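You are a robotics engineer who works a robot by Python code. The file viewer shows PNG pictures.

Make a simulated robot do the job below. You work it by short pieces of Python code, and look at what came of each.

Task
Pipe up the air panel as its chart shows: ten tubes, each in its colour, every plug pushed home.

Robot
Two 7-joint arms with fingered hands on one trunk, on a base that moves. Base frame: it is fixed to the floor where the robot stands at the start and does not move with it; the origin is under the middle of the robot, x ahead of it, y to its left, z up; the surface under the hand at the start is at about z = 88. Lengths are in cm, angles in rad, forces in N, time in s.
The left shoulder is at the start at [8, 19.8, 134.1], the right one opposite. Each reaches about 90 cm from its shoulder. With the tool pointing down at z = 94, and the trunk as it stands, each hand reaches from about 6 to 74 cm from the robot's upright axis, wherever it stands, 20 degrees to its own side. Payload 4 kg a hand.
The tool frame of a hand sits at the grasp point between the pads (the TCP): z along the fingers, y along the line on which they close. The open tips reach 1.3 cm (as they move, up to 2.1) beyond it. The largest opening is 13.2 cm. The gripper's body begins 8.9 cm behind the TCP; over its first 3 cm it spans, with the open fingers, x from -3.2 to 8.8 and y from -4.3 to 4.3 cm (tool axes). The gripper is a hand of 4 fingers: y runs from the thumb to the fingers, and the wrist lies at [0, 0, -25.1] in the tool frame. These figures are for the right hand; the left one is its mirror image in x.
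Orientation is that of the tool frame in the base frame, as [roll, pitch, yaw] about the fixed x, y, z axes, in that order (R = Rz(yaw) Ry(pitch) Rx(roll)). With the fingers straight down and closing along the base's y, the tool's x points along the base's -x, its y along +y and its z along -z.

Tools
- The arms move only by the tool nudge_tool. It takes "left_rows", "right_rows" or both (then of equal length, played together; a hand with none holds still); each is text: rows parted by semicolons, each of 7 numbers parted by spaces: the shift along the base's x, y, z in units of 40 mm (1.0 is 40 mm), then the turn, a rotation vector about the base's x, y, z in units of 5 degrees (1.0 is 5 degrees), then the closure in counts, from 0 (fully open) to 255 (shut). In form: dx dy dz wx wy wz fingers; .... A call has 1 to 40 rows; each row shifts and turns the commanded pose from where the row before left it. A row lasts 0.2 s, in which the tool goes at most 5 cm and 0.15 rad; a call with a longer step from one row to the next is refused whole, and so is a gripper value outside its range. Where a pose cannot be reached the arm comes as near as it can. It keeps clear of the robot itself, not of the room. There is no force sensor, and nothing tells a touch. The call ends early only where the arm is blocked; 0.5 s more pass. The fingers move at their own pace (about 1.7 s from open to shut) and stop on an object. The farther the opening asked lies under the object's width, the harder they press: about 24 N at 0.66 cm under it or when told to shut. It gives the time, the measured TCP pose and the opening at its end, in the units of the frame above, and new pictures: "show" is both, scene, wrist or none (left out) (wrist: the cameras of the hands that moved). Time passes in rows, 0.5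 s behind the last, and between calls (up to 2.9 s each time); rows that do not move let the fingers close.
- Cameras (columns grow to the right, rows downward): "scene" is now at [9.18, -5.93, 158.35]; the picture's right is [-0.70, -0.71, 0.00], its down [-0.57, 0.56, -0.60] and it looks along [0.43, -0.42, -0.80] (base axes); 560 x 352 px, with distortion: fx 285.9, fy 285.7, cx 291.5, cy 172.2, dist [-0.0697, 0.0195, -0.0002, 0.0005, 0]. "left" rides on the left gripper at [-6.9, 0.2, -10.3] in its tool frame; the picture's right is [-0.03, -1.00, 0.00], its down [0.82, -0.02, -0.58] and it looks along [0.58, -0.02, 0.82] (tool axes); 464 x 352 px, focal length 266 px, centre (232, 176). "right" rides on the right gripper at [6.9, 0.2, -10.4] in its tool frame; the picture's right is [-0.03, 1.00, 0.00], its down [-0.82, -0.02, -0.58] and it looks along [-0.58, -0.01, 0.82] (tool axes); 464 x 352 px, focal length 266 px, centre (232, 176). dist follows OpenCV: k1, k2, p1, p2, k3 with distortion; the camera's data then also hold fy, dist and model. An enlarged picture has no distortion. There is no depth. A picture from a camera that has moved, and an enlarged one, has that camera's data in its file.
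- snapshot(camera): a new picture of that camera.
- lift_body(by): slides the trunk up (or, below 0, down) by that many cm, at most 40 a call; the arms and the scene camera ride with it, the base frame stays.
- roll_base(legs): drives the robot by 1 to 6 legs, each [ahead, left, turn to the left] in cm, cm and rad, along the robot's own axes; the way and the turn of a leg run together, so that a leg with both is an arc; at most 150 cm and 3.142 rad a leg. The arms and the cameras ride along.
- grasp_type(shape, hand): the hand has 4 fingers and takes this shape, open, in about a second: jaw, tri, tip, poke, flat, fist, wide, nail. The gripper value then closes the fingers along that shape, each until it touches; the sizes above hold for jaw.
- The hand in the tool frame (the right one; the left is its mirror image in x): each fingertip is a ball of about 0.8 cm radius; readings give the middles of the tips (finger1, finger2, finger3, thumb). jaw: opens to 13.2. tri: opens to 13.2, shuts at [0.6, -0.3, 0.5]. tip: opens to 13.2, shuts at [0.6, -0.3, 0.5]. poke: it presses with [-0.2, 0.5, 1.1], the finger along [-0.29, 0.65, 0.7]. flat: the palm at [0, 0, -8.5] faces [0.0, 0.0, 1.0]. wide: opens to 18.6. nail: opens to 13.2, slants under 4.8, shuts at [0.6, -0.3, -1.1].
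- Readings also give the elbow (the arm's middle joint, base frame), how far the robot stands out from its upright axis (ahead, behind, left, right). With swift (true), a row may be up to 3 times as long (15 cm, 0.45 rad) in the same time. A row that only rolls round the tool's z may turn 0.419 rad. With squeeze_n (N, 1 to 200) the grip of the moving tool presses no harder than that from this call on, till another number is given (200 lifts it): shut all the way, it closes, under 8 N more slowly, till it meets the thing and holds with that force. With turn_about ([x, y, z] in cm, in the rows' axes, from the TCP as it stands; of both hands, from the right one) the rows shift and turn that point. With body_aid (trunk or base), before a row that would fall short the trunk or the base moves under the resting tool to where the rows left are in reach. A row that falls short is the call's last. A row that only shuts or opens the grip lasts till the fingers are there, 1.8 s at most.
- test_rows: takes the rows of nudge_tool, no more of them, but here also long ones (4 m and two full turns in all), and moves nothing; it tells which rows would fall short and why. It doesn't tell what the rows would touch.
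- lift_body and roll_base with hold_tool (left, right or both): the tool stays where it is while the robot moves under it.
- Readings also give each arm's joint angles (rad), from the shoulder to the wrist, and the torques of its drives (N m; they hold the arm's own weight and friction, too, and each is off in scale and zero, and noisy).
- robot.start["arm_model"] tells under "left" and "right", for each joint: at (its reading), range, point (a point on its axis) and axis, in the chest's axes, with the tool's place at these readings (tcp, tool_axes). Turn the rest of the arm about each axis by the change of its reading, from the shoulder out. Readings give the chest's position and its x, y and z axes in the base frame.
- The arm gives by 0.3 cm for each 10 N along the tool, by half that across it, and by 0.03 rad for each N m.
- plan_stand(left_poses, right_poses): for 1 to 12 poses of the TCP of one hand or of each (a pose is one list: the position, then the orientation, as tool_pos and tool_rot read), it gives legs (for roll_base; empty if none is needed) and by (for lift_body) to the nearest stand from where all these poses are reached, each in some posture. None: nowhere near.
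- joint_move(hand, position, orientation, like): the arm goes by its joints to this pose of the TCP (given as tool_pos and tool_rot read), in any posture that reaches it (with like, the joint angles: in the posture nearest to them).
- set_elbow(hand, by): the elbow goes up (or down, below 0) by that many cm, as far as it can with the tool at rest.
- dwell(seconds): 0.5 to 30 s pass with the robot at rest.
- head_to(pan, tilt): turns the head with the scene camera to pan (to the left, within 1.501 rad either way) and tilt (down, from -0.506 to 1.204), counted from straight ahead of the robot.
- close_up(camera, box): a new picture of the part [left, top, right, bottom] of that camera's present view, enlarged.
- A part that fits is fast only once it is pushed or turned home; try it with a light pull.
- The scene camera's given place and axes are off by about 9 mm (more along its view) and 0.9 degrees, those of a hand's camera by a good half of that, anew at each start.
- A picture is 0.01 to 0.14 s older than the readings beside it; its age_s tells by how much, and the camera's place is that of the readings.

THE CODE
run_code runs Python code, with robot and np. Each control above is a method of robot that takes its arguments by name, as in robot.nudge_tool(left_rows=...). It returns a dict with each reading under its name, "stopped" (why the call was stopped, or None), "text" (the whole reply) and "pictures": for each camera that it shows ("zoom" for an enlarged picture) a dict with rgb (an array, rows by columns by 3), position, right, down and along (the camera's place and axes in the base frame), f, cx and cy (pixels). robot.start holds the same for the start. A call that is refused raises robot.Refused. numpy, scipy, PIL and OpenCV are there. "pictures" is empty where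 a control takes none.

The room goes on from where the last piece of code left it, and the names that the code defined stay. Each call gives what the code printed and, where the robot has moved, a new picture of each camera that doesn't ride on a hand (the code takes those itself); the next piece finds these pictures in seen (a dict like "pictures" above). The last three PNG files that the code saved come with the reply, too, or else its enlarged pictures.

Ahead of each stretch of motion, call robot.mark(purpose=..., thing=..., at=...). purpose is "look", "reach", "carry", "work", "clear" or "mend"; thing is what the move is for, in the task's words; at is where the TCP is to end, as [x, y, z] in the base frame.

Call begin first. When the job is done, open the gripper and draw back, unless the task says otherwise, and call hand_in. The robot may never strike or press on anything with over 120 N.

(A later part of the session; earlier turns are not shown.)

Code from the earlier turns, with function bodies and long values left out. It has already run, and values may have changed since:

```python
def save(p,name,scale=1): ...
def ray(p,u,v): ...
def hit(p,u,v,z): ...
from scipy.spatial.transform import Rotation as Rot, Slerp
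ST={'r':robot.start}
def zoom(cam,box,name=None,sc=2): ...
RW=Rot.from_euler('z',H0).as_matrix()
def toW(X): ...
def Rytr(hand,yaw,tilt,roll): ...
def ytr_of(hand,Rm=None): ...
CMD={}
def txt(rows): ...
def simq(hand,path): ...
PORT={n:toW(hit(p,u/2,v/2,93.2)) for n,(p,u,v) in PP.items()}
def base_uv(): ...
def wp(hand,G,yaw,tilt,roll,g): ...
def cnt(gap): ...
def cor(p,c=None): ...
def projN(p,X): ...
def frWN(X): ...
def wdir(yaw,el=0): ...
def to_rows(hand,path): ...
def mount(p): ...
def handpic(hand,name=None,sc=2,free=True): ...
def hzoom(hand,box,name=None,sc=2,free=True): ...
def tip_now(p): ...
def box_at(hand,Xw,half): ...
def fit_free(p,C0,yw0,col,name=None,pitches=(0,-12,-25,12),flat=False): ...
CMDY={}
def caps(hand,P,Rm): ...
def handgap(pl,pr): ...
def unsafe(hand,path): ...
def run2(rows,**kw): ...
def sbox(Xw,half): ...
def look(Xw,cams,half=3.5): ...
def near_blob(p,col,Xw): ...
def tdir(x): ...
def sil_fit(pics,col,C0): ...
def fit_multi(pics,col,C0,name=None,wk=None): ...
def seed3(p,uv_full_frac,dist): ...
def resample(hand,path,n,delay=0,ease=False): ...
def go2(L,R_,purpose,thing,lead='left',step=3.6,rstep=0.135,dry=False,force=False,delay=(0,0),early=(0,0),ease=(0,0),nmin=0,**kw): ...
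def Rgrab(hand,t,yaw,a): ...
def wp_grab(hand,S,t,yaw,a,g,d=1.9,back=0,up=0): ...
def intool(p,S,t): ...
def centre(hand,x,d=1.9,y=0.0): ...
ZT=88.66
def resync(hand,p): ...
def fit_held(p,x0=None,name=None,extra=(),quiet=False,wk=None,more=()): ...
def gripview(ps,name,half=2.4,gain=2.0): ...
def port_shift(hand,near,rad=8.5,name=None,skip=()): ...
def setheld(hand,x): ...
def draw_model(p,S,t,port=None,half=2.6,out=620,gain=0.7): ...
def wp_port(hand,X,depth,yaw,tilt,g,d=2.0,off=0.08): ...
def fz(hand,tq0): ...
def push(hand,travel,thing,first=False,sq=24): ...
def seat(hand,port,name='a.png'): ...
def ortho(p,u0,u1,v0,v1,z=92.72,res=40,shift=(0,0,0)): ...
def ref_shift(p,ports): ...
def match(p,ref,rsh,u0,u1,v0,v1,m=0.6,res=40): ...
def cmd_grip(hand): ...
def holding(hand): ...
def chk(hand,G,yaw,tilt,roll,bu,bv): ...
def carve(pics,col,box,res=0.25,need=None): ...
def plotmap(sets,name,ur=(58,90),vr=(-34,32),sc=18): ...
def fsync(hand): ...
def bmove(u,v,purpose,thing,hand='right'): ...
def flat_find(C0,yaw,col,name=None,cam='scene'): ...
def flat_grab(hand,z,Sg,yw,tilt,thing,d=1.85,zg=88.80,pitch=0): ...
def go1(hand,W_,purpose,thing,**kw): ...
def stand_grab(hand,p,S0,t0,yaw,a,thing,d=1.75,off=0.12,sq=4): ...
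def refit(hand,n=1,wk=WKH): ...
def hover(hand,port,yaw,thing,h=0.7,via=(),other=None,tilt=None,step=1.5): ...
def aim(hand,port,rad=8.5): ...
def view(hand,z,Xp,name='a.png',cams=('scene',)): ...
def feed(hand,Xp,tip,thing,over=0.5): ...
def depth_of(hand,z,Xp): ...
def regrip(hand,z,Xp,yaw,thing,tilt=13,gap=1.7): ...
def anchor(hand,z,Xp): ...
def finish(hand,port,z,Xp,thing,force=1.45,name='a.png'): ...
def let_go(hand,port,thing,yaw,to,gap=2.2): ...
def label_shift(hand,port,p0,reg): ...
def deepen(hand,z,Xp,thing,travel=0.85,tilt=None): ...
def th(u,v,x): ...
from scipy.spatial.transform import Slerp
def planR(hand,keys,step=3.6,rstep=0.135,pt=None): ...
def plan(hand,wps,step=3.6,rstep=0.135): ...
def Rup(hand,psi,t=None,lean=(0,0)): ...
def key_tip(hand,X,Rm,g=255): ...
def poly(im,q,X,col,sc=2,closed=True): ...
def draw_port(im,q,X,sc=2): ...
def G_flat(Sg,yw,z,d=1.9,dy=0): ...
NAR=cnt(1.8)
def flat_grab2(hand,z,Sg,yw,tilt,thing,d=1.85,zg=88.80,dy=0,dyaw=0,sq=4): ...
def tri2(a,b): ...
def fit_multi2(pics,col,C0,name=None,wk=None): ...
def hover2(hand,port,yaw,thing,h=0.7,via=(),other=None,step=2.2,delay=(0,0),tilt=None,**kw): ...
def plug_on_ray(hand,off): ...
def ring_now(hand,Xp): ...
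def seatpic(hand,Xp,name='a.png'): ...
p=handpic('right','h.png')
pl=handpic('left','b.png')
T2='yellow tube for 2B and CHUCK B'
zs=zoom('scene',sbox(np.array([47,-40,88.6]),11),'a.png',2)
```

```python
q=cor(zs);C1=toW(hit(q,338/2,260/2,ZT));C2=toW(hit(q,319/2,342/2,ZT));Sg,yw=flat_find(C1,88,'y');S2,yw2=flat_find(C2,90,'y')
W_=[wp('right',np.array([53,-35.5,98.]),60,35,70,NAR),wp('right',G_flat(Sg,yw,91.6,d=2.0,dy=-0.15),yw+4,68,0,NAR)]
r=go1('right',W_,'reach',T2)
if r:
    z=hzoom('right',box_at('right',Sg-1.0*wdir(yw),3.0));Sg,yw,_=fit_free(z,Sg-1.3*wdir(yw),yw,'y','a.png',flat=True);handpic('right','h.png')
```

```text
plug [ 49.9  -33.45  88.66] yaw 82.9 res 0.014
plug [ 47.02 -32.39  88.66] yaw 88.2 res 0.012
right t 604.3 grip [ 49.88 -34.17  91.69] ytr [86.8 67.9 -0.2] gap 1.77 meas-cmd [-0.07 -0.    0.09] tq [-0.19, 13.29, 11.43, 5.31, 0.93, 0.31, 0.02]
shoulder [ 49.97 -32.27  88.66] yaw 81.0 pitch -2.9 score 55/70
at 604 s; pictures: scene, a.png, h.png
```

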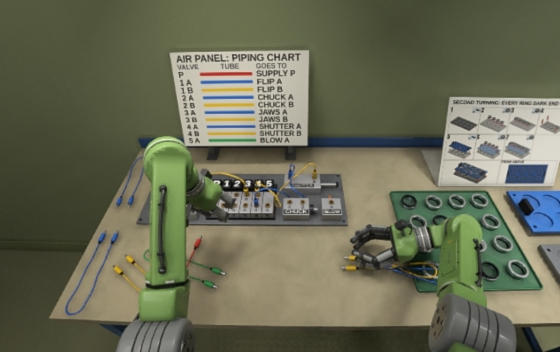

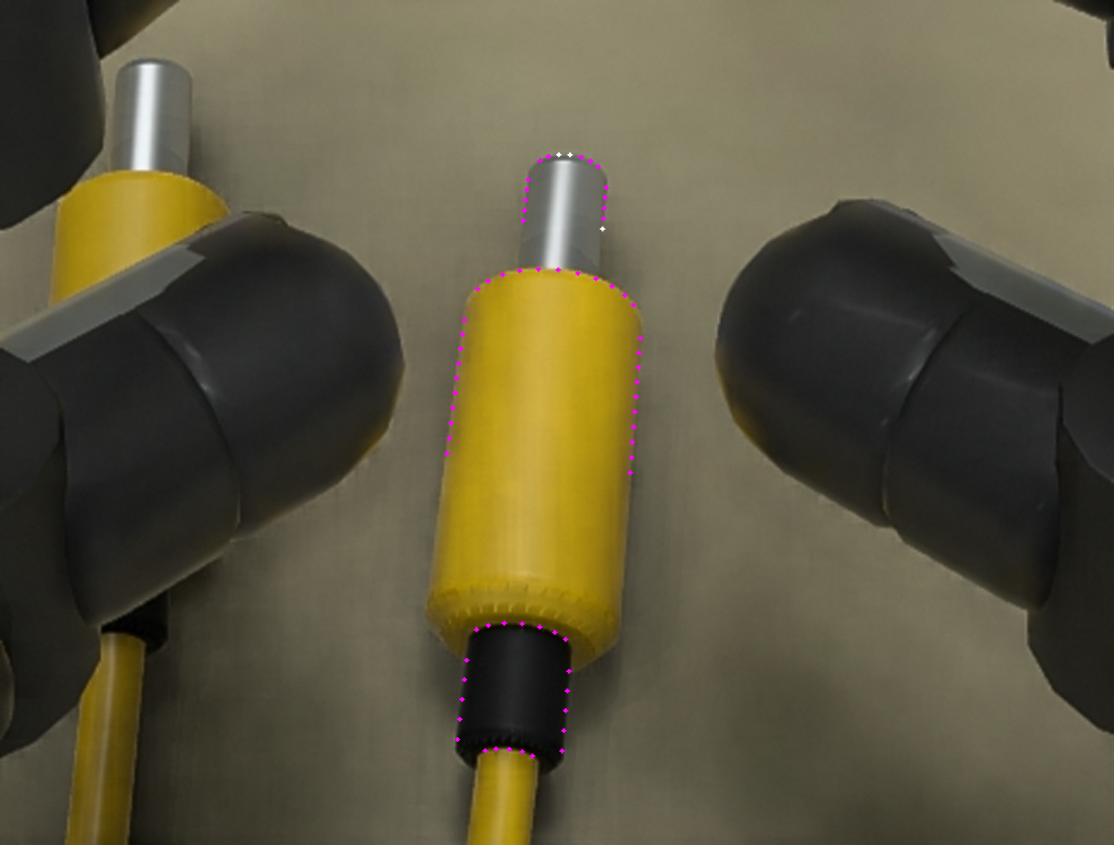

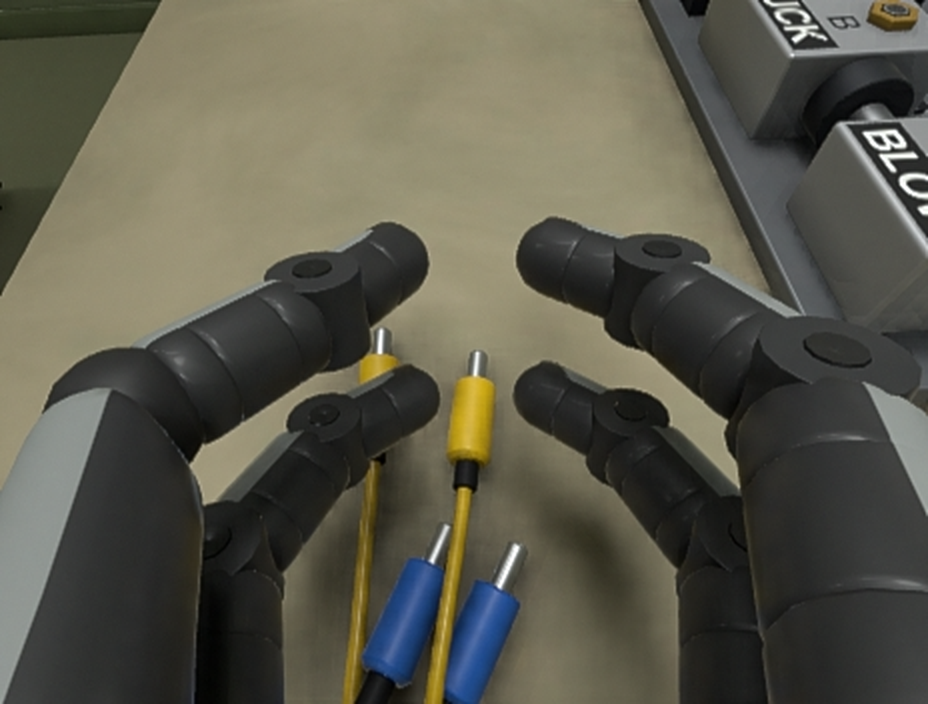

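```python
print(flat_grab2('right',z,Sg,yw,68,T2,d=1.9,dy=-0.12,dyaw=4))
```

```text
right t 605.9 grip [ 49.87 -34.08  88.75] ytr [85.  68.2  0.1] gap 1.77 meas-cmd [ 0.08  0.08 -0.05] tq [-0.12, 11.42, 10.63, 4.06, -0.14, -0.05, -0.08]
in tool: d 1.88 off 0.12 y -0.15 a 21.8 b 4.1
right held: d 2.03 off 0.20 y -0.22 a 19.1 b 4.2 q 0.83
F [0.2 0.5 4.6]
right held: d 2.04 off 0.22 y -0.05 a 19.7 b 3.0 q 0.73
[[-1.8, 1.22, 0.54], [-1.75, -1.39, 0.54]]
True
at 607 s; pictures: scene, a.png
```

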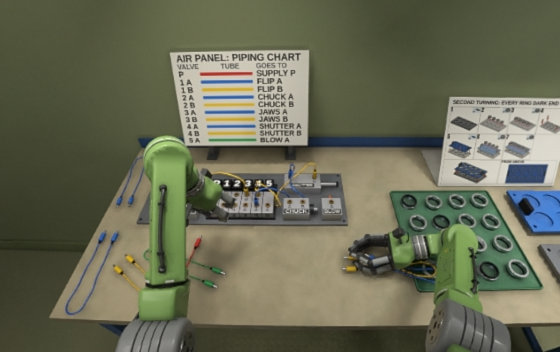

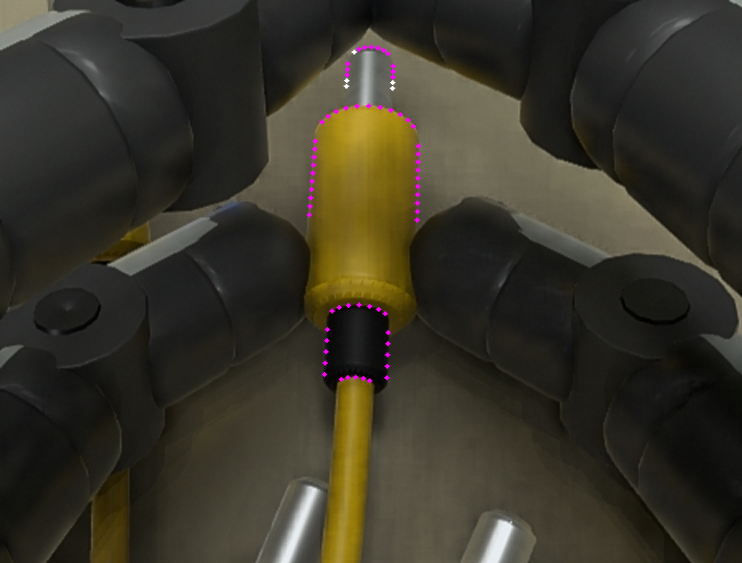

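```python
g0=cmd_grip('right');fsync('right');CMDY['right']=[85,68,0]
W_=[wp('right',g0+[0,0,2.5],85,70,0,255),wp('right',np.array([51,-30,105.]),76,98,0,255),wp('right',np.array([52,-26,124.]),72,132,3,255)]
r=go1('right',W_,'carry',T2,step=2.4,ease=(0,1))
print(ST['r']['right_fingertips'][1:3]);zs=zoom('scene',[300,150,500,310],'a.png',2);z=refit('right')
```

```text
right t 613.0 grip [ 51.98 -25.81 123.74] ytr [ 72.8 131.5   3.3] gap 0.0 meas-cmd [-0.    0.19 -0.25] tq [0.18, 9.24, 11.96, 6.02, 0.85, 0.38, 0.02]
[[-1.78, 1.24, 0.57], [-1.85, -1.3, 0.57]]
right held: d 1.99 off 0.17 y -0.02 a 22.9 b 1.6 q 0.84
at 613 s; pictures: scene, a.png
```

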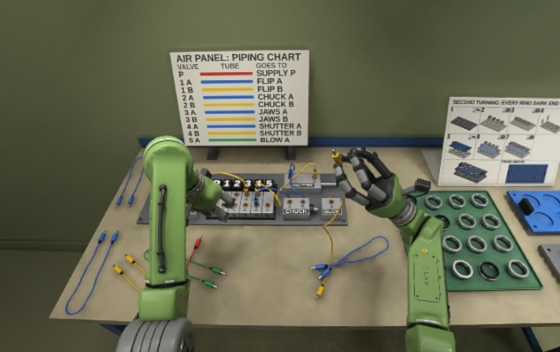

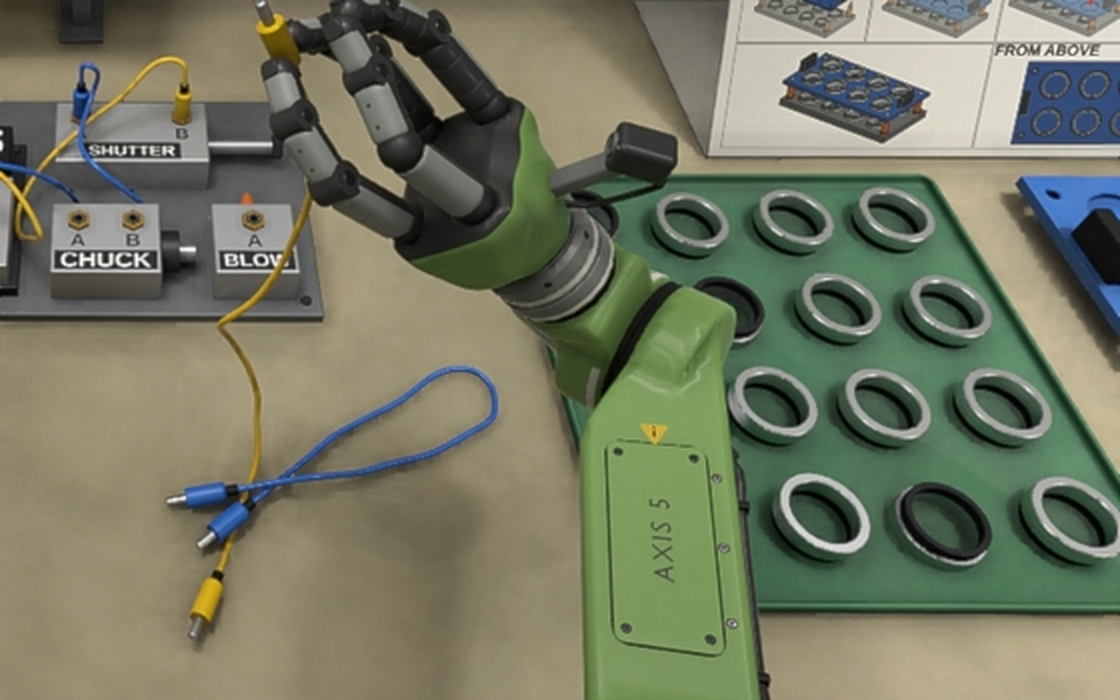

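```python
W_=[wp('right',np.array([53,-17,127.]),72,136,4,255),wp('right',np.array([55,-13,133.6]),72,142,5,255)]
r=go1('right',W_,'carry',T2,step=1.6,ease=(0,1))
print(ST['r']['right_fingertips'][1:3]);zs=zoom('scene',[230,180,400,310],'a.png',2);p=handpic('left','h.png')
```

```text
right t 618.0 grip [ 55.05 -12.91 133.33] ytr [ 72.5 141.3   5. ] gap 0.0 meas-cmd [ 0.07  0.1  -0.25] tq [-0.82, 11.17, 13.12, 7.05, 0.57, 0.16, -0.01]
[[-1.78, 1.24, 0.57], [-1.85, -1.3, 0.57]]
at 618 s; pictures: scene, a.png, h.png
```

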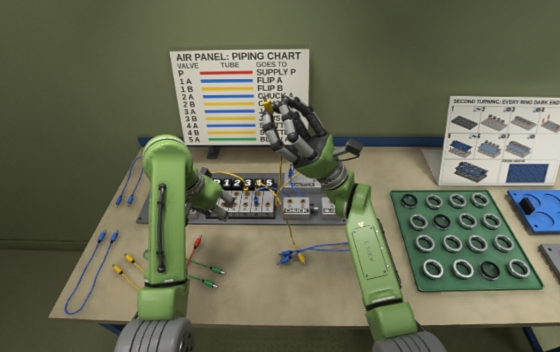

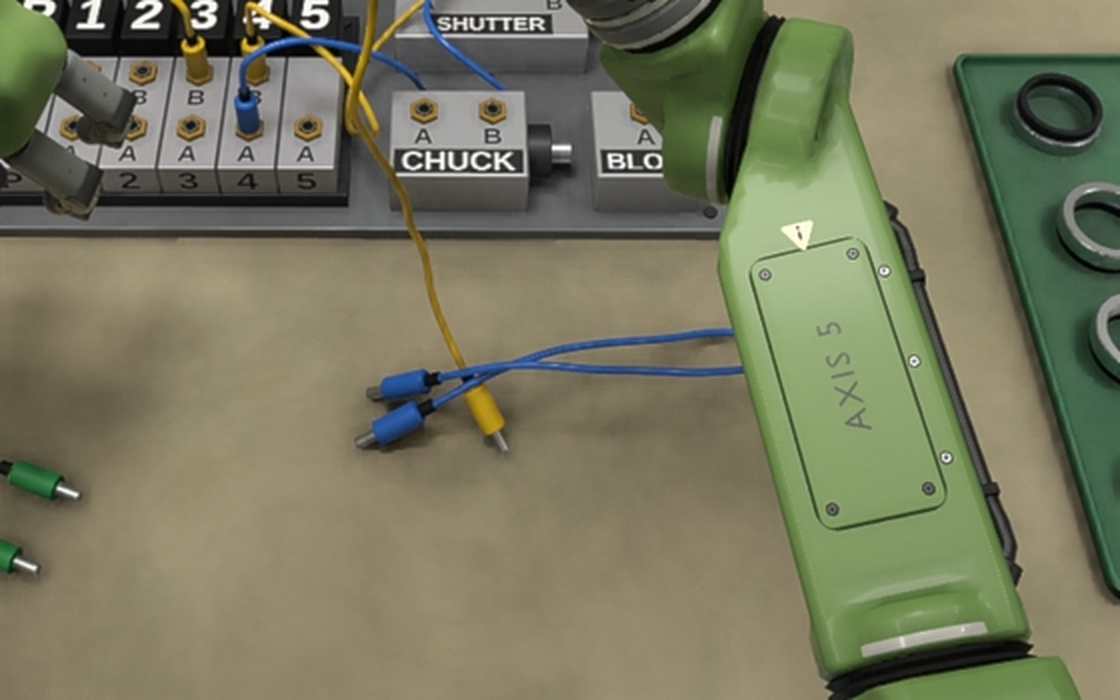

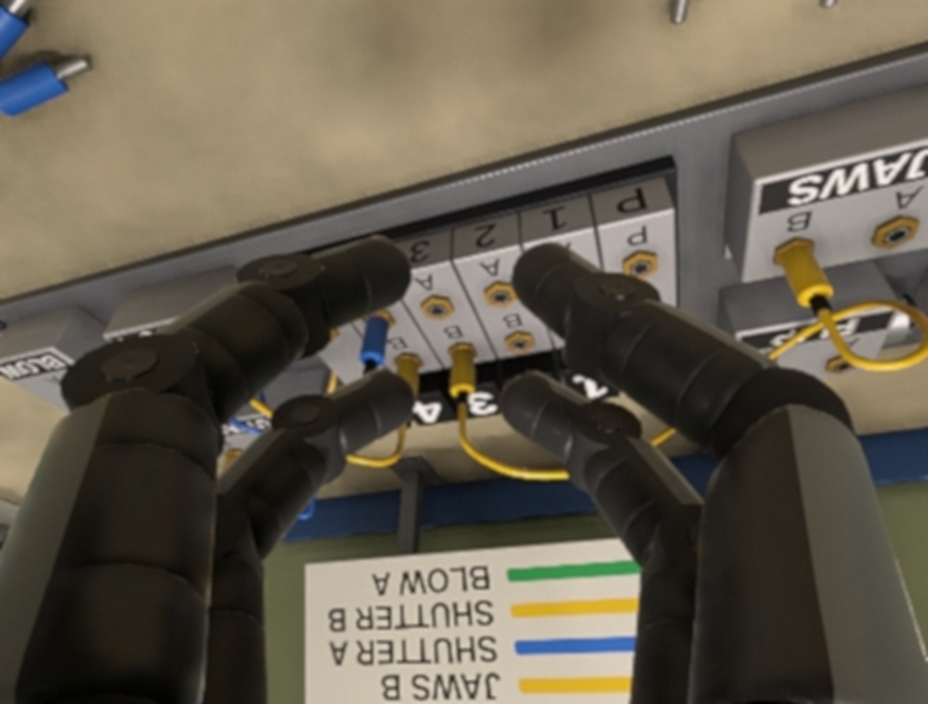

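```python
r=go1('right',[wp('right',np.array([51.5,-16,138.5]),72,142,5,255)],'mend',T2,step=1.6)
print(ST['r']['right_fingertips'][1:3]);zs=zoom('scene',[240,200,370,300],'a.png',2)
```

```text
right t 619.9 grip [ 51.37 -15.92 138.31] ytr [ 72.5 141.3   5. ] gap 0.0 meas-cmd [-0.11  0.08 -0.17] tq [0.17, 9.59, 12.53, 6.27, 0.76, 0.09, 0.05]
[[-1.78, 1.24, 0.57], [-1.85, -1.3, 0.57]]
at 621 s; pictures: scene, a.png
```

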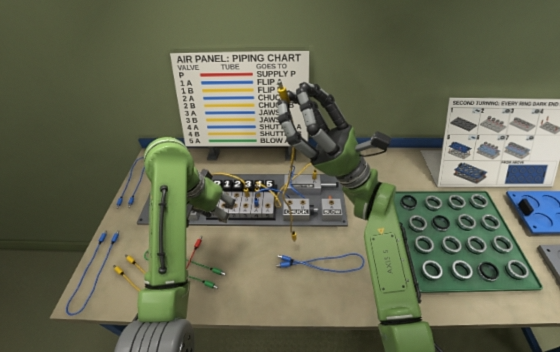

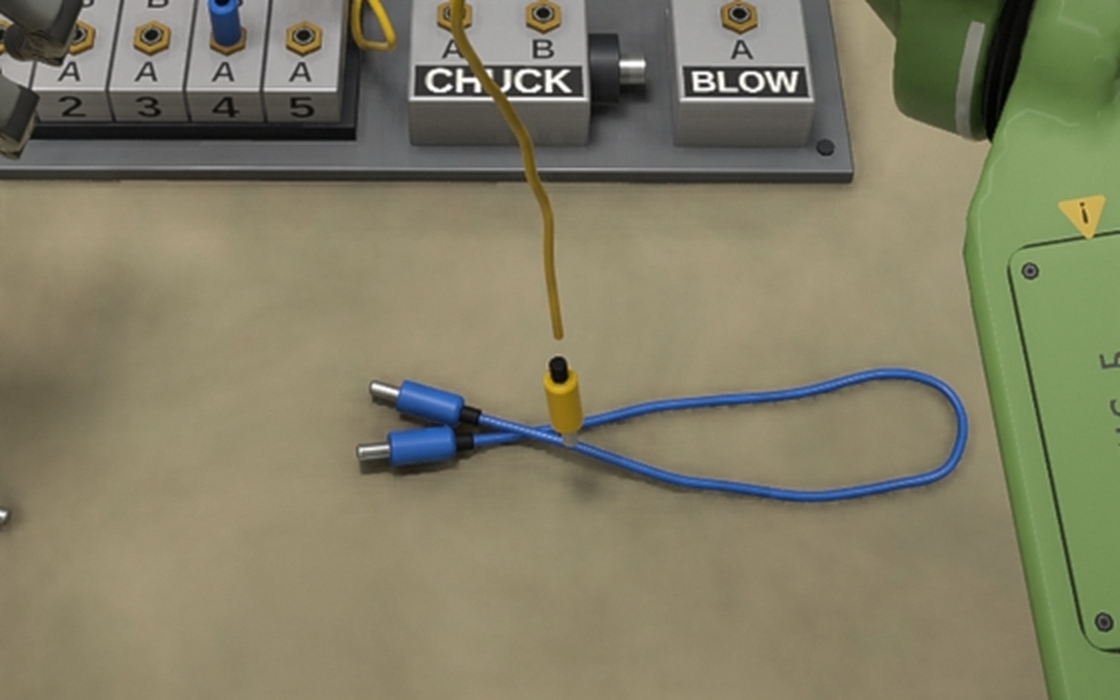

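```python
r=go1('right',[wp('right',np.array([53.5,-12,136.]),72,142,5,255),wp('right',np.array([54.5,-10,133.5]),72,142,5,255)],'carry',T2,step=0.8)
zs=zoom('scene',[220,190,350,290],'a.png',2);p=handpic('left','h.png')
```

```text
right t 627.4 grip [ 54.33  -9.69 133.21] ytr [ 72.5 141.4   5.1] gap 0.0 meas-cmd [-0.16  0.31 -0.27] tq [-0.08, 11.79, 12.85, 6.3, 0.71, 0.04, -0.04]
at 628 s; pictures: scene, a.png, h.png
```

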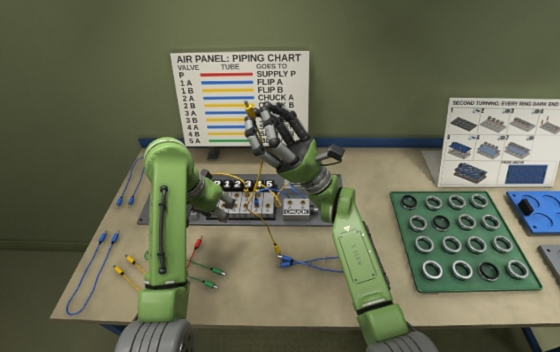

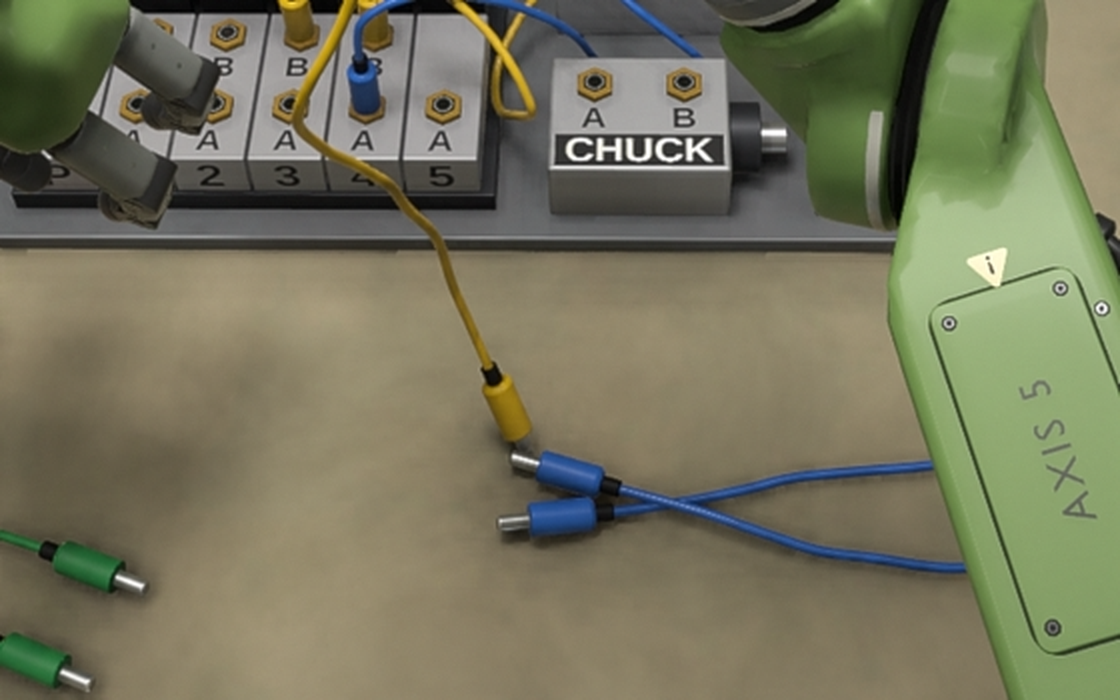

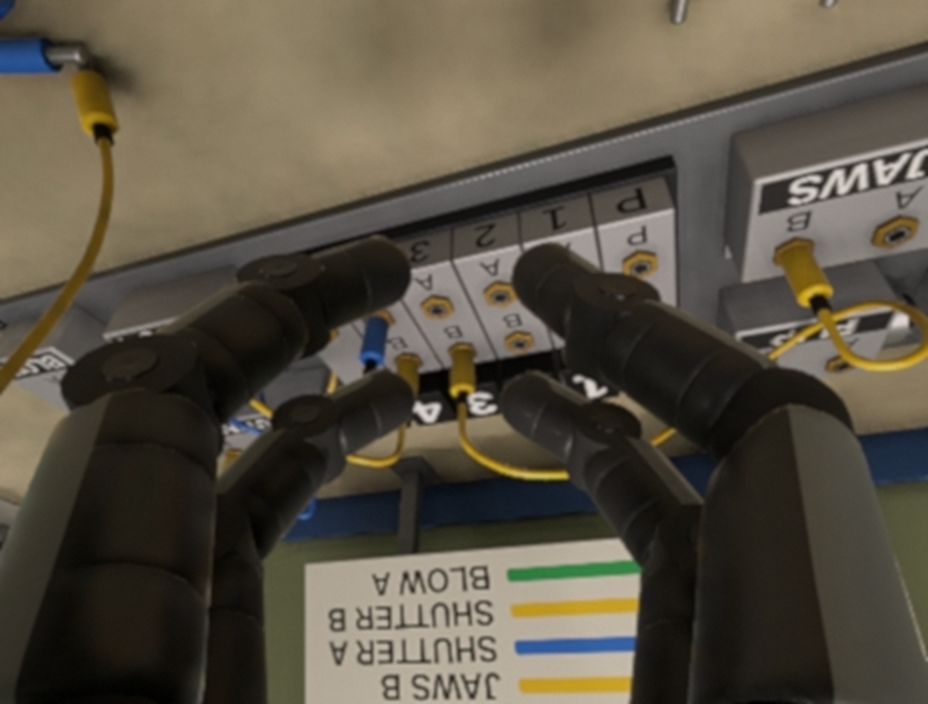

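```python
C0=tri2((cor(zs),507/2,410/2),(cor(p),94/2,100/2));print(C0)
ps=look(C0,['left','scene']);S0,t0=fit_multi2(ps,'y',C0,'a.png')
```

```text
[ 52.2  -12.17  90.11]
shoulder [ 51.89 -12.7   89.01] axis [-0.38 -0.32 -0.87] tip [ 51.41 -13.11  87.9 ] lean 30 q 0.66 [ 0.43  0.02 -0.75]
at 628 s; pictures: a.png
```

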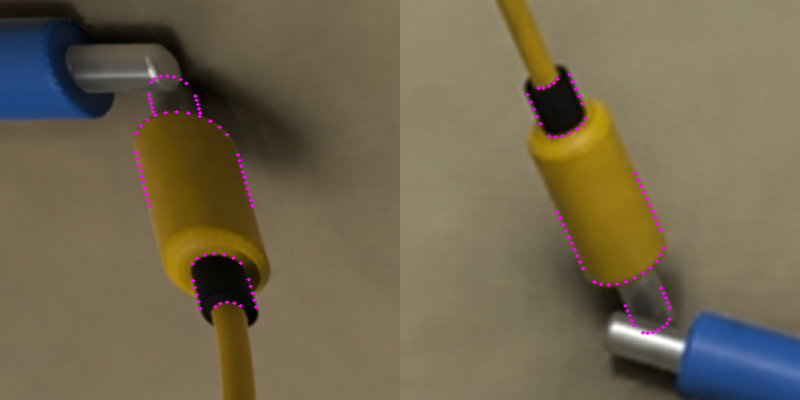

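```python
r=go2([wp('left',np.array([50,-2.5,98.]),-20,18,180,cnt(2.1)),wp('left',np.array([48.8,-9,92.6]),-20,18,180,cnt(2.1))],[wp('right',np.array([55.8,-9.3,134.2]),72,142,5,255)],'reach',T2,lead='left',step=2.6)
p=handpic('left','h.png');zs=zoom('scene',[235,205,315,275],'b.png',1)
```

```text
rows 10 hand gap [11. 11. 11. 12. 12. 12. 11. 11. 10. 10. 10.] min 10.2 tcp dist [34. 35. 35. 37. 38. 39. 40. 42. 43. 43. 43.]
left True D,out,ex,ey,ez,bend
 [[ 40.  14.  22.  20. 110. 108.]
 [ 37.  10.  18.  20. 108. 107.]
 [ 35.   6.  14.  19. 107. 103.]
 [ 36.   4.  12.  19. 107.  97.]
 [ 37.   3.  11.  19. 107.  92.]
 [ 38.   3.  11.  19. 107.  91.]]
right False D,out,ex,ey,ez,bend
 [[ 47.  12.  19.  17. 109.  63.]
 [ 47.  12.  19.  17. 109.  62.]
 [ 47.  12.  19.  17. 109.  62.]
 [ 47.  12.  20.  17. 109.  62.]
 [ 48.  13.  20.  17. 109.  62.]
 [ 48.  13.  20.  17. 109.  62.]]
at 628 s; pictures: h.png, b.png
```

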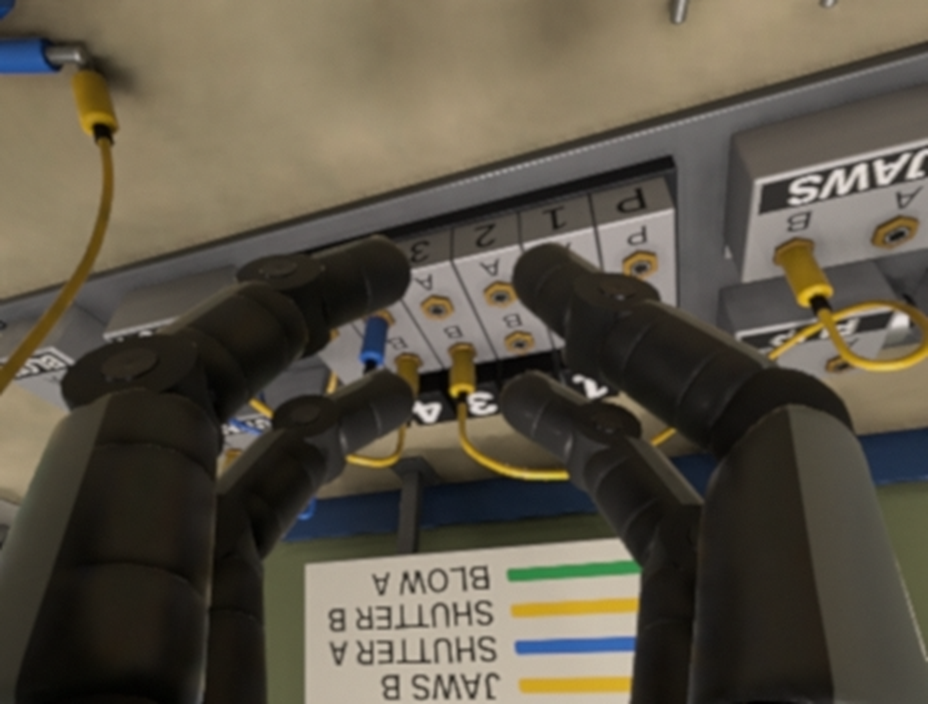

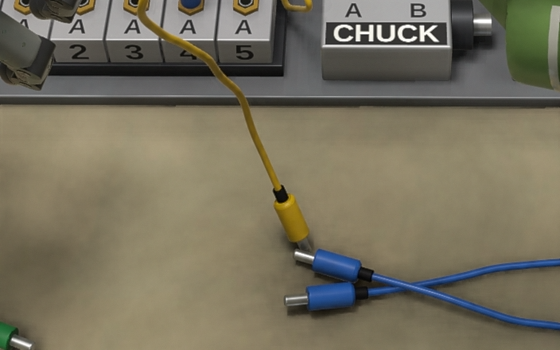

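```python
r=go2([wp('left',np.array([53,-2.5,98.]),-35,16,180,cnt(2.1)),wp('left',np.array([51.5,-7,92.6]),-45,14,180,cnt(2.1))],[wp('right',np.array([57.3,-9.6,134.0]),72,142,5,255)],'reach',T2,lead='left',step=2.2)
p=handpic('left','h.png');zs=zoom('scene',[235,205,315,275],'b.png',1)
```

```text
left t 630.1 grip [51.43 -6.74 92.39] ytr [-45.6  14.2 179.4] gap 2.25 meas-cmd [-0.07  0.26 -0.22] tq [0.66, 8.64, 9.98, 5.66, 0.51, 0.12, 0.06]
right t 630.1 grip [ 57.21  -9.47 133.67] ytr [ 72.3 141.3   4.9] gap 0.0 meas-cmd [-0.08  0.13 -0.31] tq [-0.11, 13.74, 12.38, 6.21, 0.63, 0.01, -0.06]
at 631 s; pictures: scene, h.png, b.png
```

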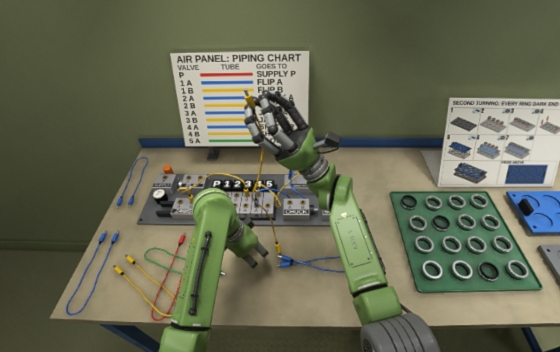

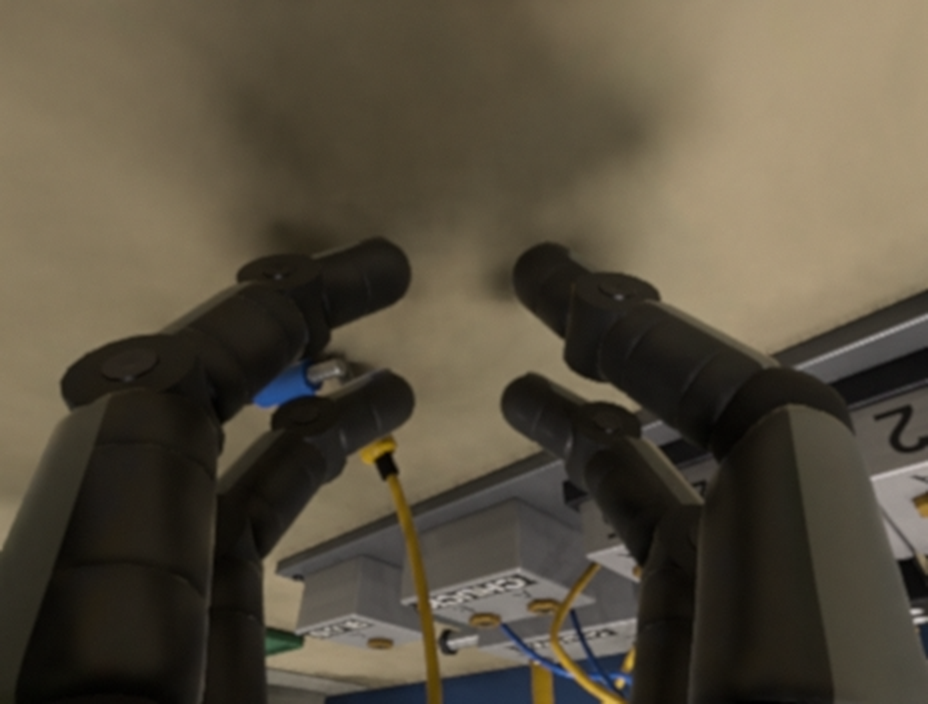

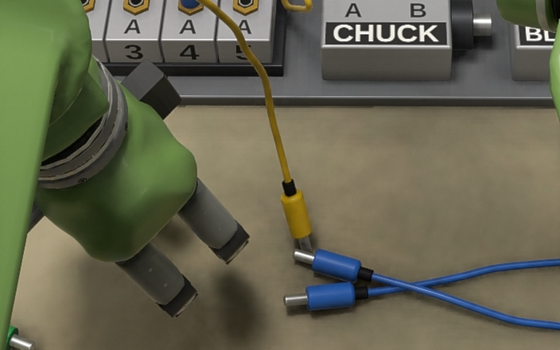

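```python
E=tri2((cor(zs),288,183),(cor(p),390/2,477/2));tp=np.array([51.45,-13.1,88.08]);t0=(tp-E)/np.linalg.norm(tp-E);S0=tp-1.28*t0;print(E,t0,np.linalg.norm(tp-E))
def key_grab(hand,S,t,yaw,a,g,d=1.8,back=0,up=0): return (S-d*t-back*wdir(yaw)+[0,0,up],Rgrab(hand,t,yaw,a),g)
k=key_grab('left',S0,t0,0,17,cnt(2.1),back=2.6,up=0.8);print(k[0],ytr_of('left',k[1]))
Rmid=Slerp([0,1],Rot.from_matrix([CMD['left'][1],k[1]]))(0.6).as_matrix()
r=go1('left',[(np.array([49.9,-9.3,92.3]),Rmid,cnt(2.1)),k],'reach',T2,step=1.8)
if r: ps=look(S0-1.3*t0,['left','scene']);S0,t0=fit_multi2(ps[:1],'y',S0-1.3*t0,'a.png');save(ps[1],'b.png',1)
```

```text
[ 53.45 -12.04  92.05] [-0.44 -0.23 -0.87] 4.574382853987743
[ 50.2  -12.39  91.56] [-121.37   17.37   59.8 ]
left t 633.0 grip [ 50.2  -12.22  91.43] ytr [-121.3   17.4   59.8] gap 2.25 meas-cmd [-0.    0.17 -0.12] tq [0.05, 11.15, 10.96, 5.41, 0.45, 0.25, 0.04]
shoulder [ 52.29 -12.85  89.02] axis [-0.7  -0.1  -0.71] tip [ 51.4  -12.97  88.11] lean 45 q 0.73 []
at 633 s; pictures: scene, a.png, b.png
```

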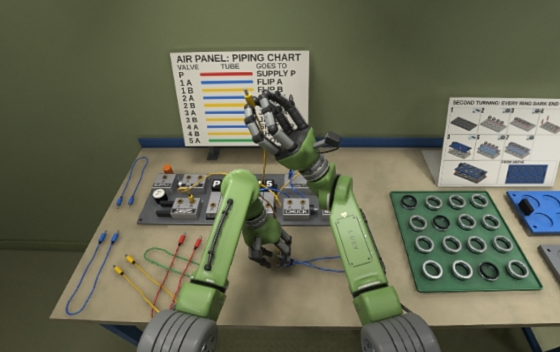

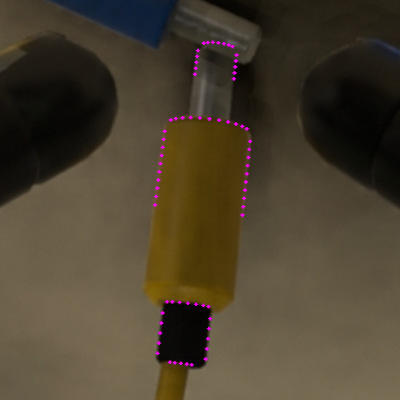

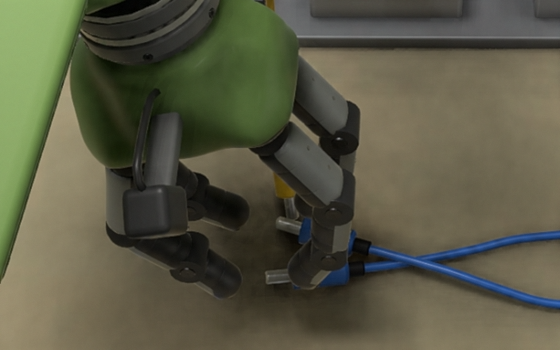

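```python
p=handpic('left','h.png');zs=zoom('scene',[215,90,335,280],'b.png',2);pr=handpic('right','c.png')
```

```text
at 633 s; pictures: h.png, b.png, c.png
```

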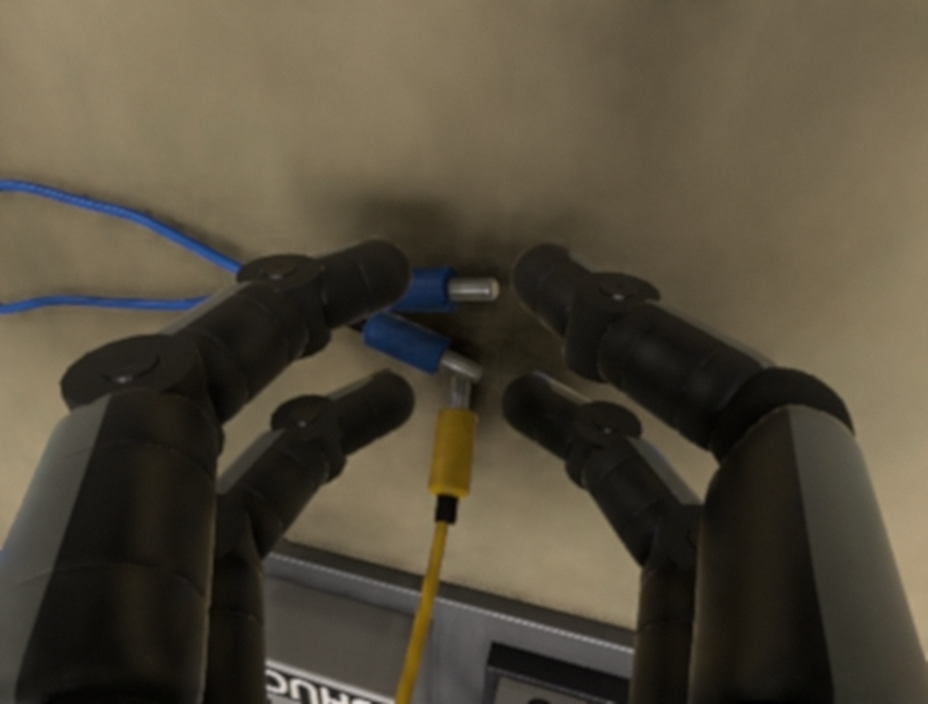

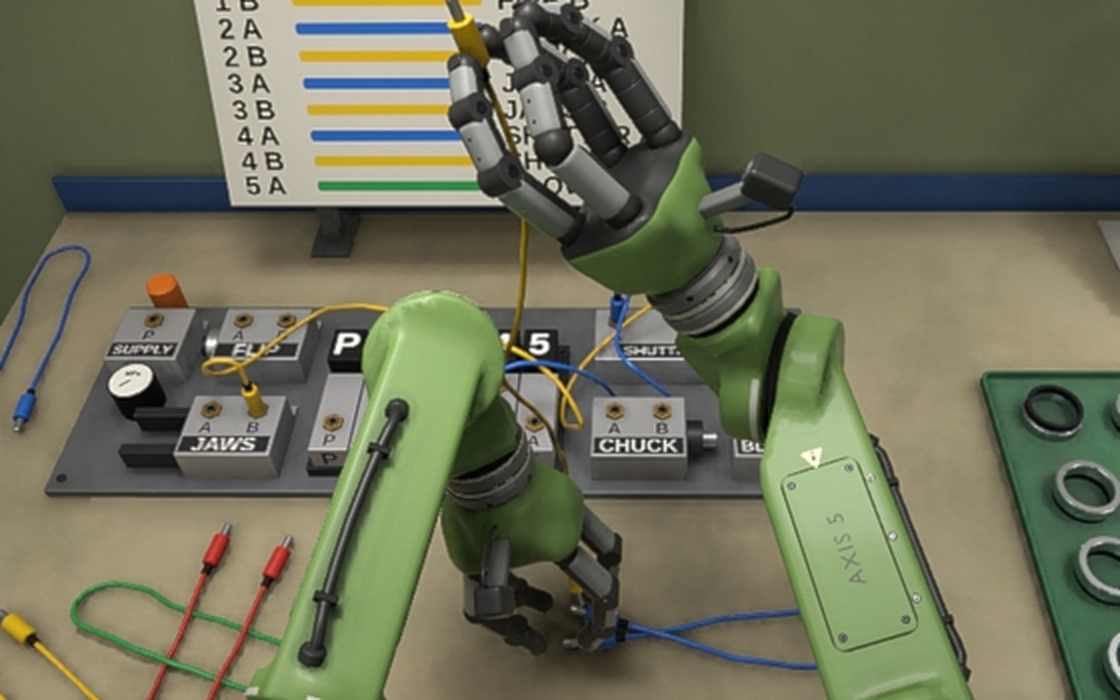

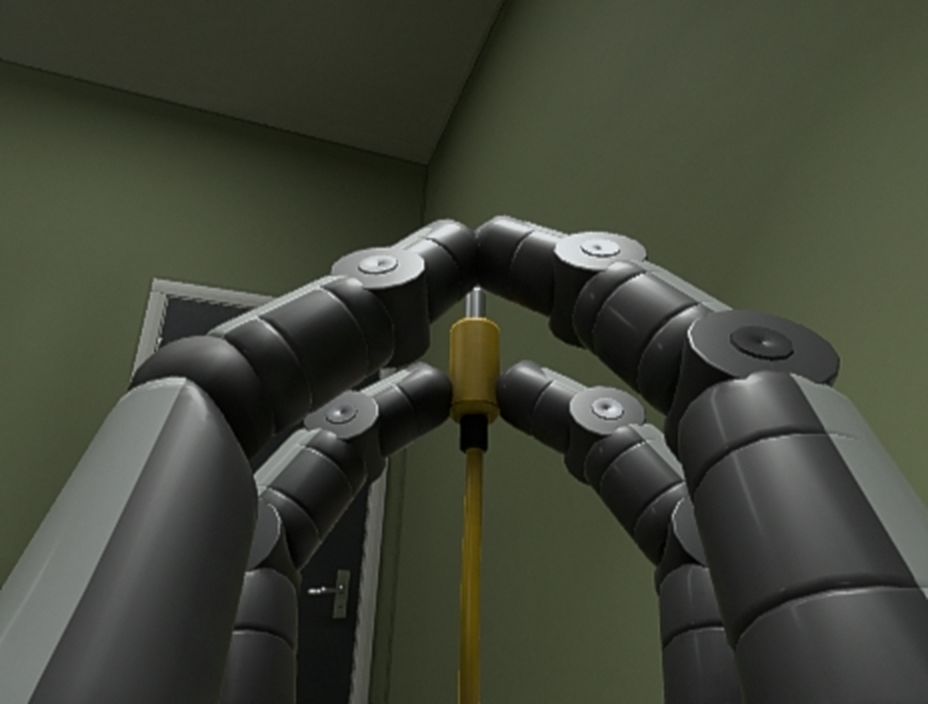

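```python
print(chk('left',[51.6,-10.3,92.2],-15,10,180,*base_uv()[:2]))
Lk=[(np.array([51.3,-10.5,92.3]),Rytr('left',-15,9,180),cnt(2.1))]
r=go2(Lk,[wp('right',np.array([57.0,-10.5,135.3]),72,142,5,255)],'reach',T2,lead='left',step=1.0,rstep=0.08)
p=handpic('left','h.png');zs=zoom('scene',[235,205,315,275],'b.png',1)
```

```text
(False, array([ 43.,  10.,  17.,  17., 108.,  97.]))
left t 635.0 grip [ 51.27 -10.21  92.23] ytr [-15.5   9.  179.4] gap 2.25 meas-cmd [-0.03  0.29 -0.07] tq [-0.2, 9.56, 10.59, 5.82, 0.18, 0.23, -0.01]
right t 635.0 grip [ 56.87 -10.38 135.13] ytr [ 72.3 141.3   4.9] gap 0.0 meas-cmd [-0.12  0.13 -0.15] tq [-0.17, 13.26, 13.4, 6.45, 0.55, 0.1, 0.03]
at 636 s; pictures: scene, h.png, b.png
```

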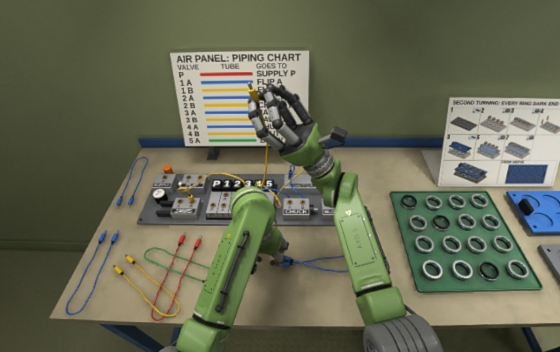

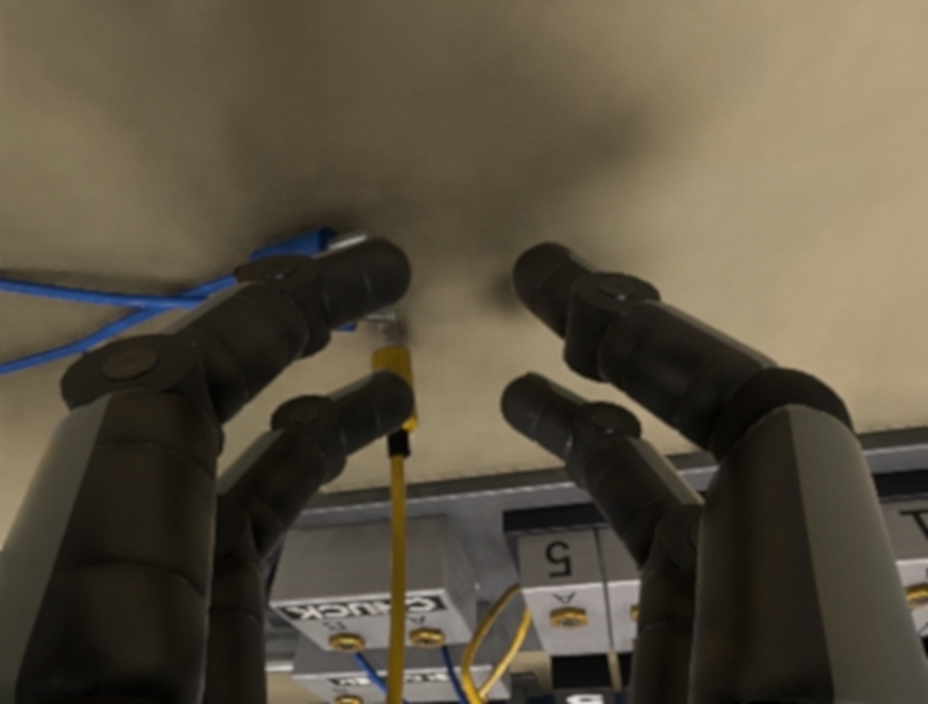

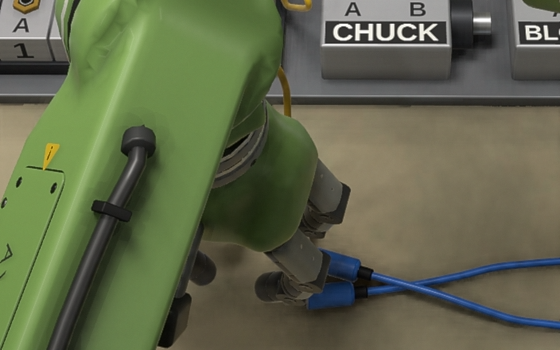

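```python
def lean_from(p,uv,tp,L=4.62):
    o,d=ray(cor(p),*uv);o=toW(o);d=RW.T@d;d/=np.linalg.norm(d);b=(tp-o)@d;disc=b*b-((tp-o)@(tp-o)-L*L)
    return [(tp-(o+s*d))/np.linalg.norm(tp-(o+s*d)) for s in (b-np.sqrt(max(disc,0)),b+np.sqrt(max(disc,0)))],disc
tp=toW(hit(cor(p),391/2,322/2,88.1));print(tp,lean_from(p,(399/2,451/2),tp))
z=hzoom('left',[165,140,245,260],'a.png',1.5)
```

```text
[ 51.71 -12.76  88.1 ] ([array([-0.23, -0.09, -0.97]), array([-0.85,  0.17, -0.5 ])], np.float64(3.563611846443905))
at 636 s; pictures: a.png
```

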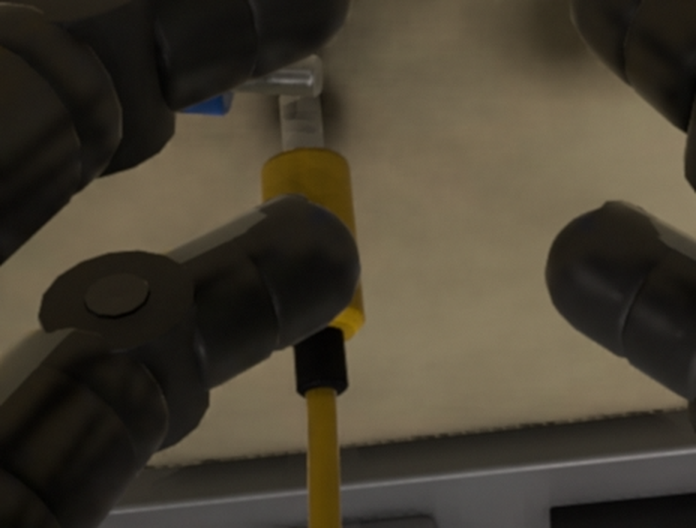

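```python
r=go1('left',[(np.array([50.3,-12.25,91.8]),Rytr('left',-8,2,180),cnt(2.1))],'reach',T2,step=1.2,rstep=0.08)
if r:
    z=hzoom('left',[165,130,299,262]);t0=np.array([-0.35,-0.08,-0.93]);t0/=np.linalg.norm(t0);S0=np.array([51.45,-12.9,88.1])-1.28*t0
    fit_held(z,intool(z,S0,t0),'a.png',wk=[0.3,0,1,1,1,1,1]);print(tip_now(z));S0,t0=fit_multi2([z],'y',S0-1.3*t0,'b.png')
```

```text
left t 636.7 grip [ 50.31 -11.99  91.82] ytr [  1.8   1.9 189.9] gap 2.25 meas-cmd [0.01 0.26 0.02] tq [0.42, 10.51, 11.57, 4.82, 0.33, -0.12, 0.05]
in tool: d 1.82 off 2.48 y 0.35 a 21.7 b 7.7
left held: d 1.85 off 3.07 y 0.24 a 24.1 b 7.5 q 0.85
(array([ 51.84, -12.84,  87.81]), array([-0.39, -0.07, -0.92]))
shoulder [ 52.49 -12.76  88.95] axis [-0.17 -0.09 -0.98] tip [ 52.28 -12.87  87.7 ] lean 11 q 0.67 []
at 637 s; pictures: scene, a.png, b.png
```

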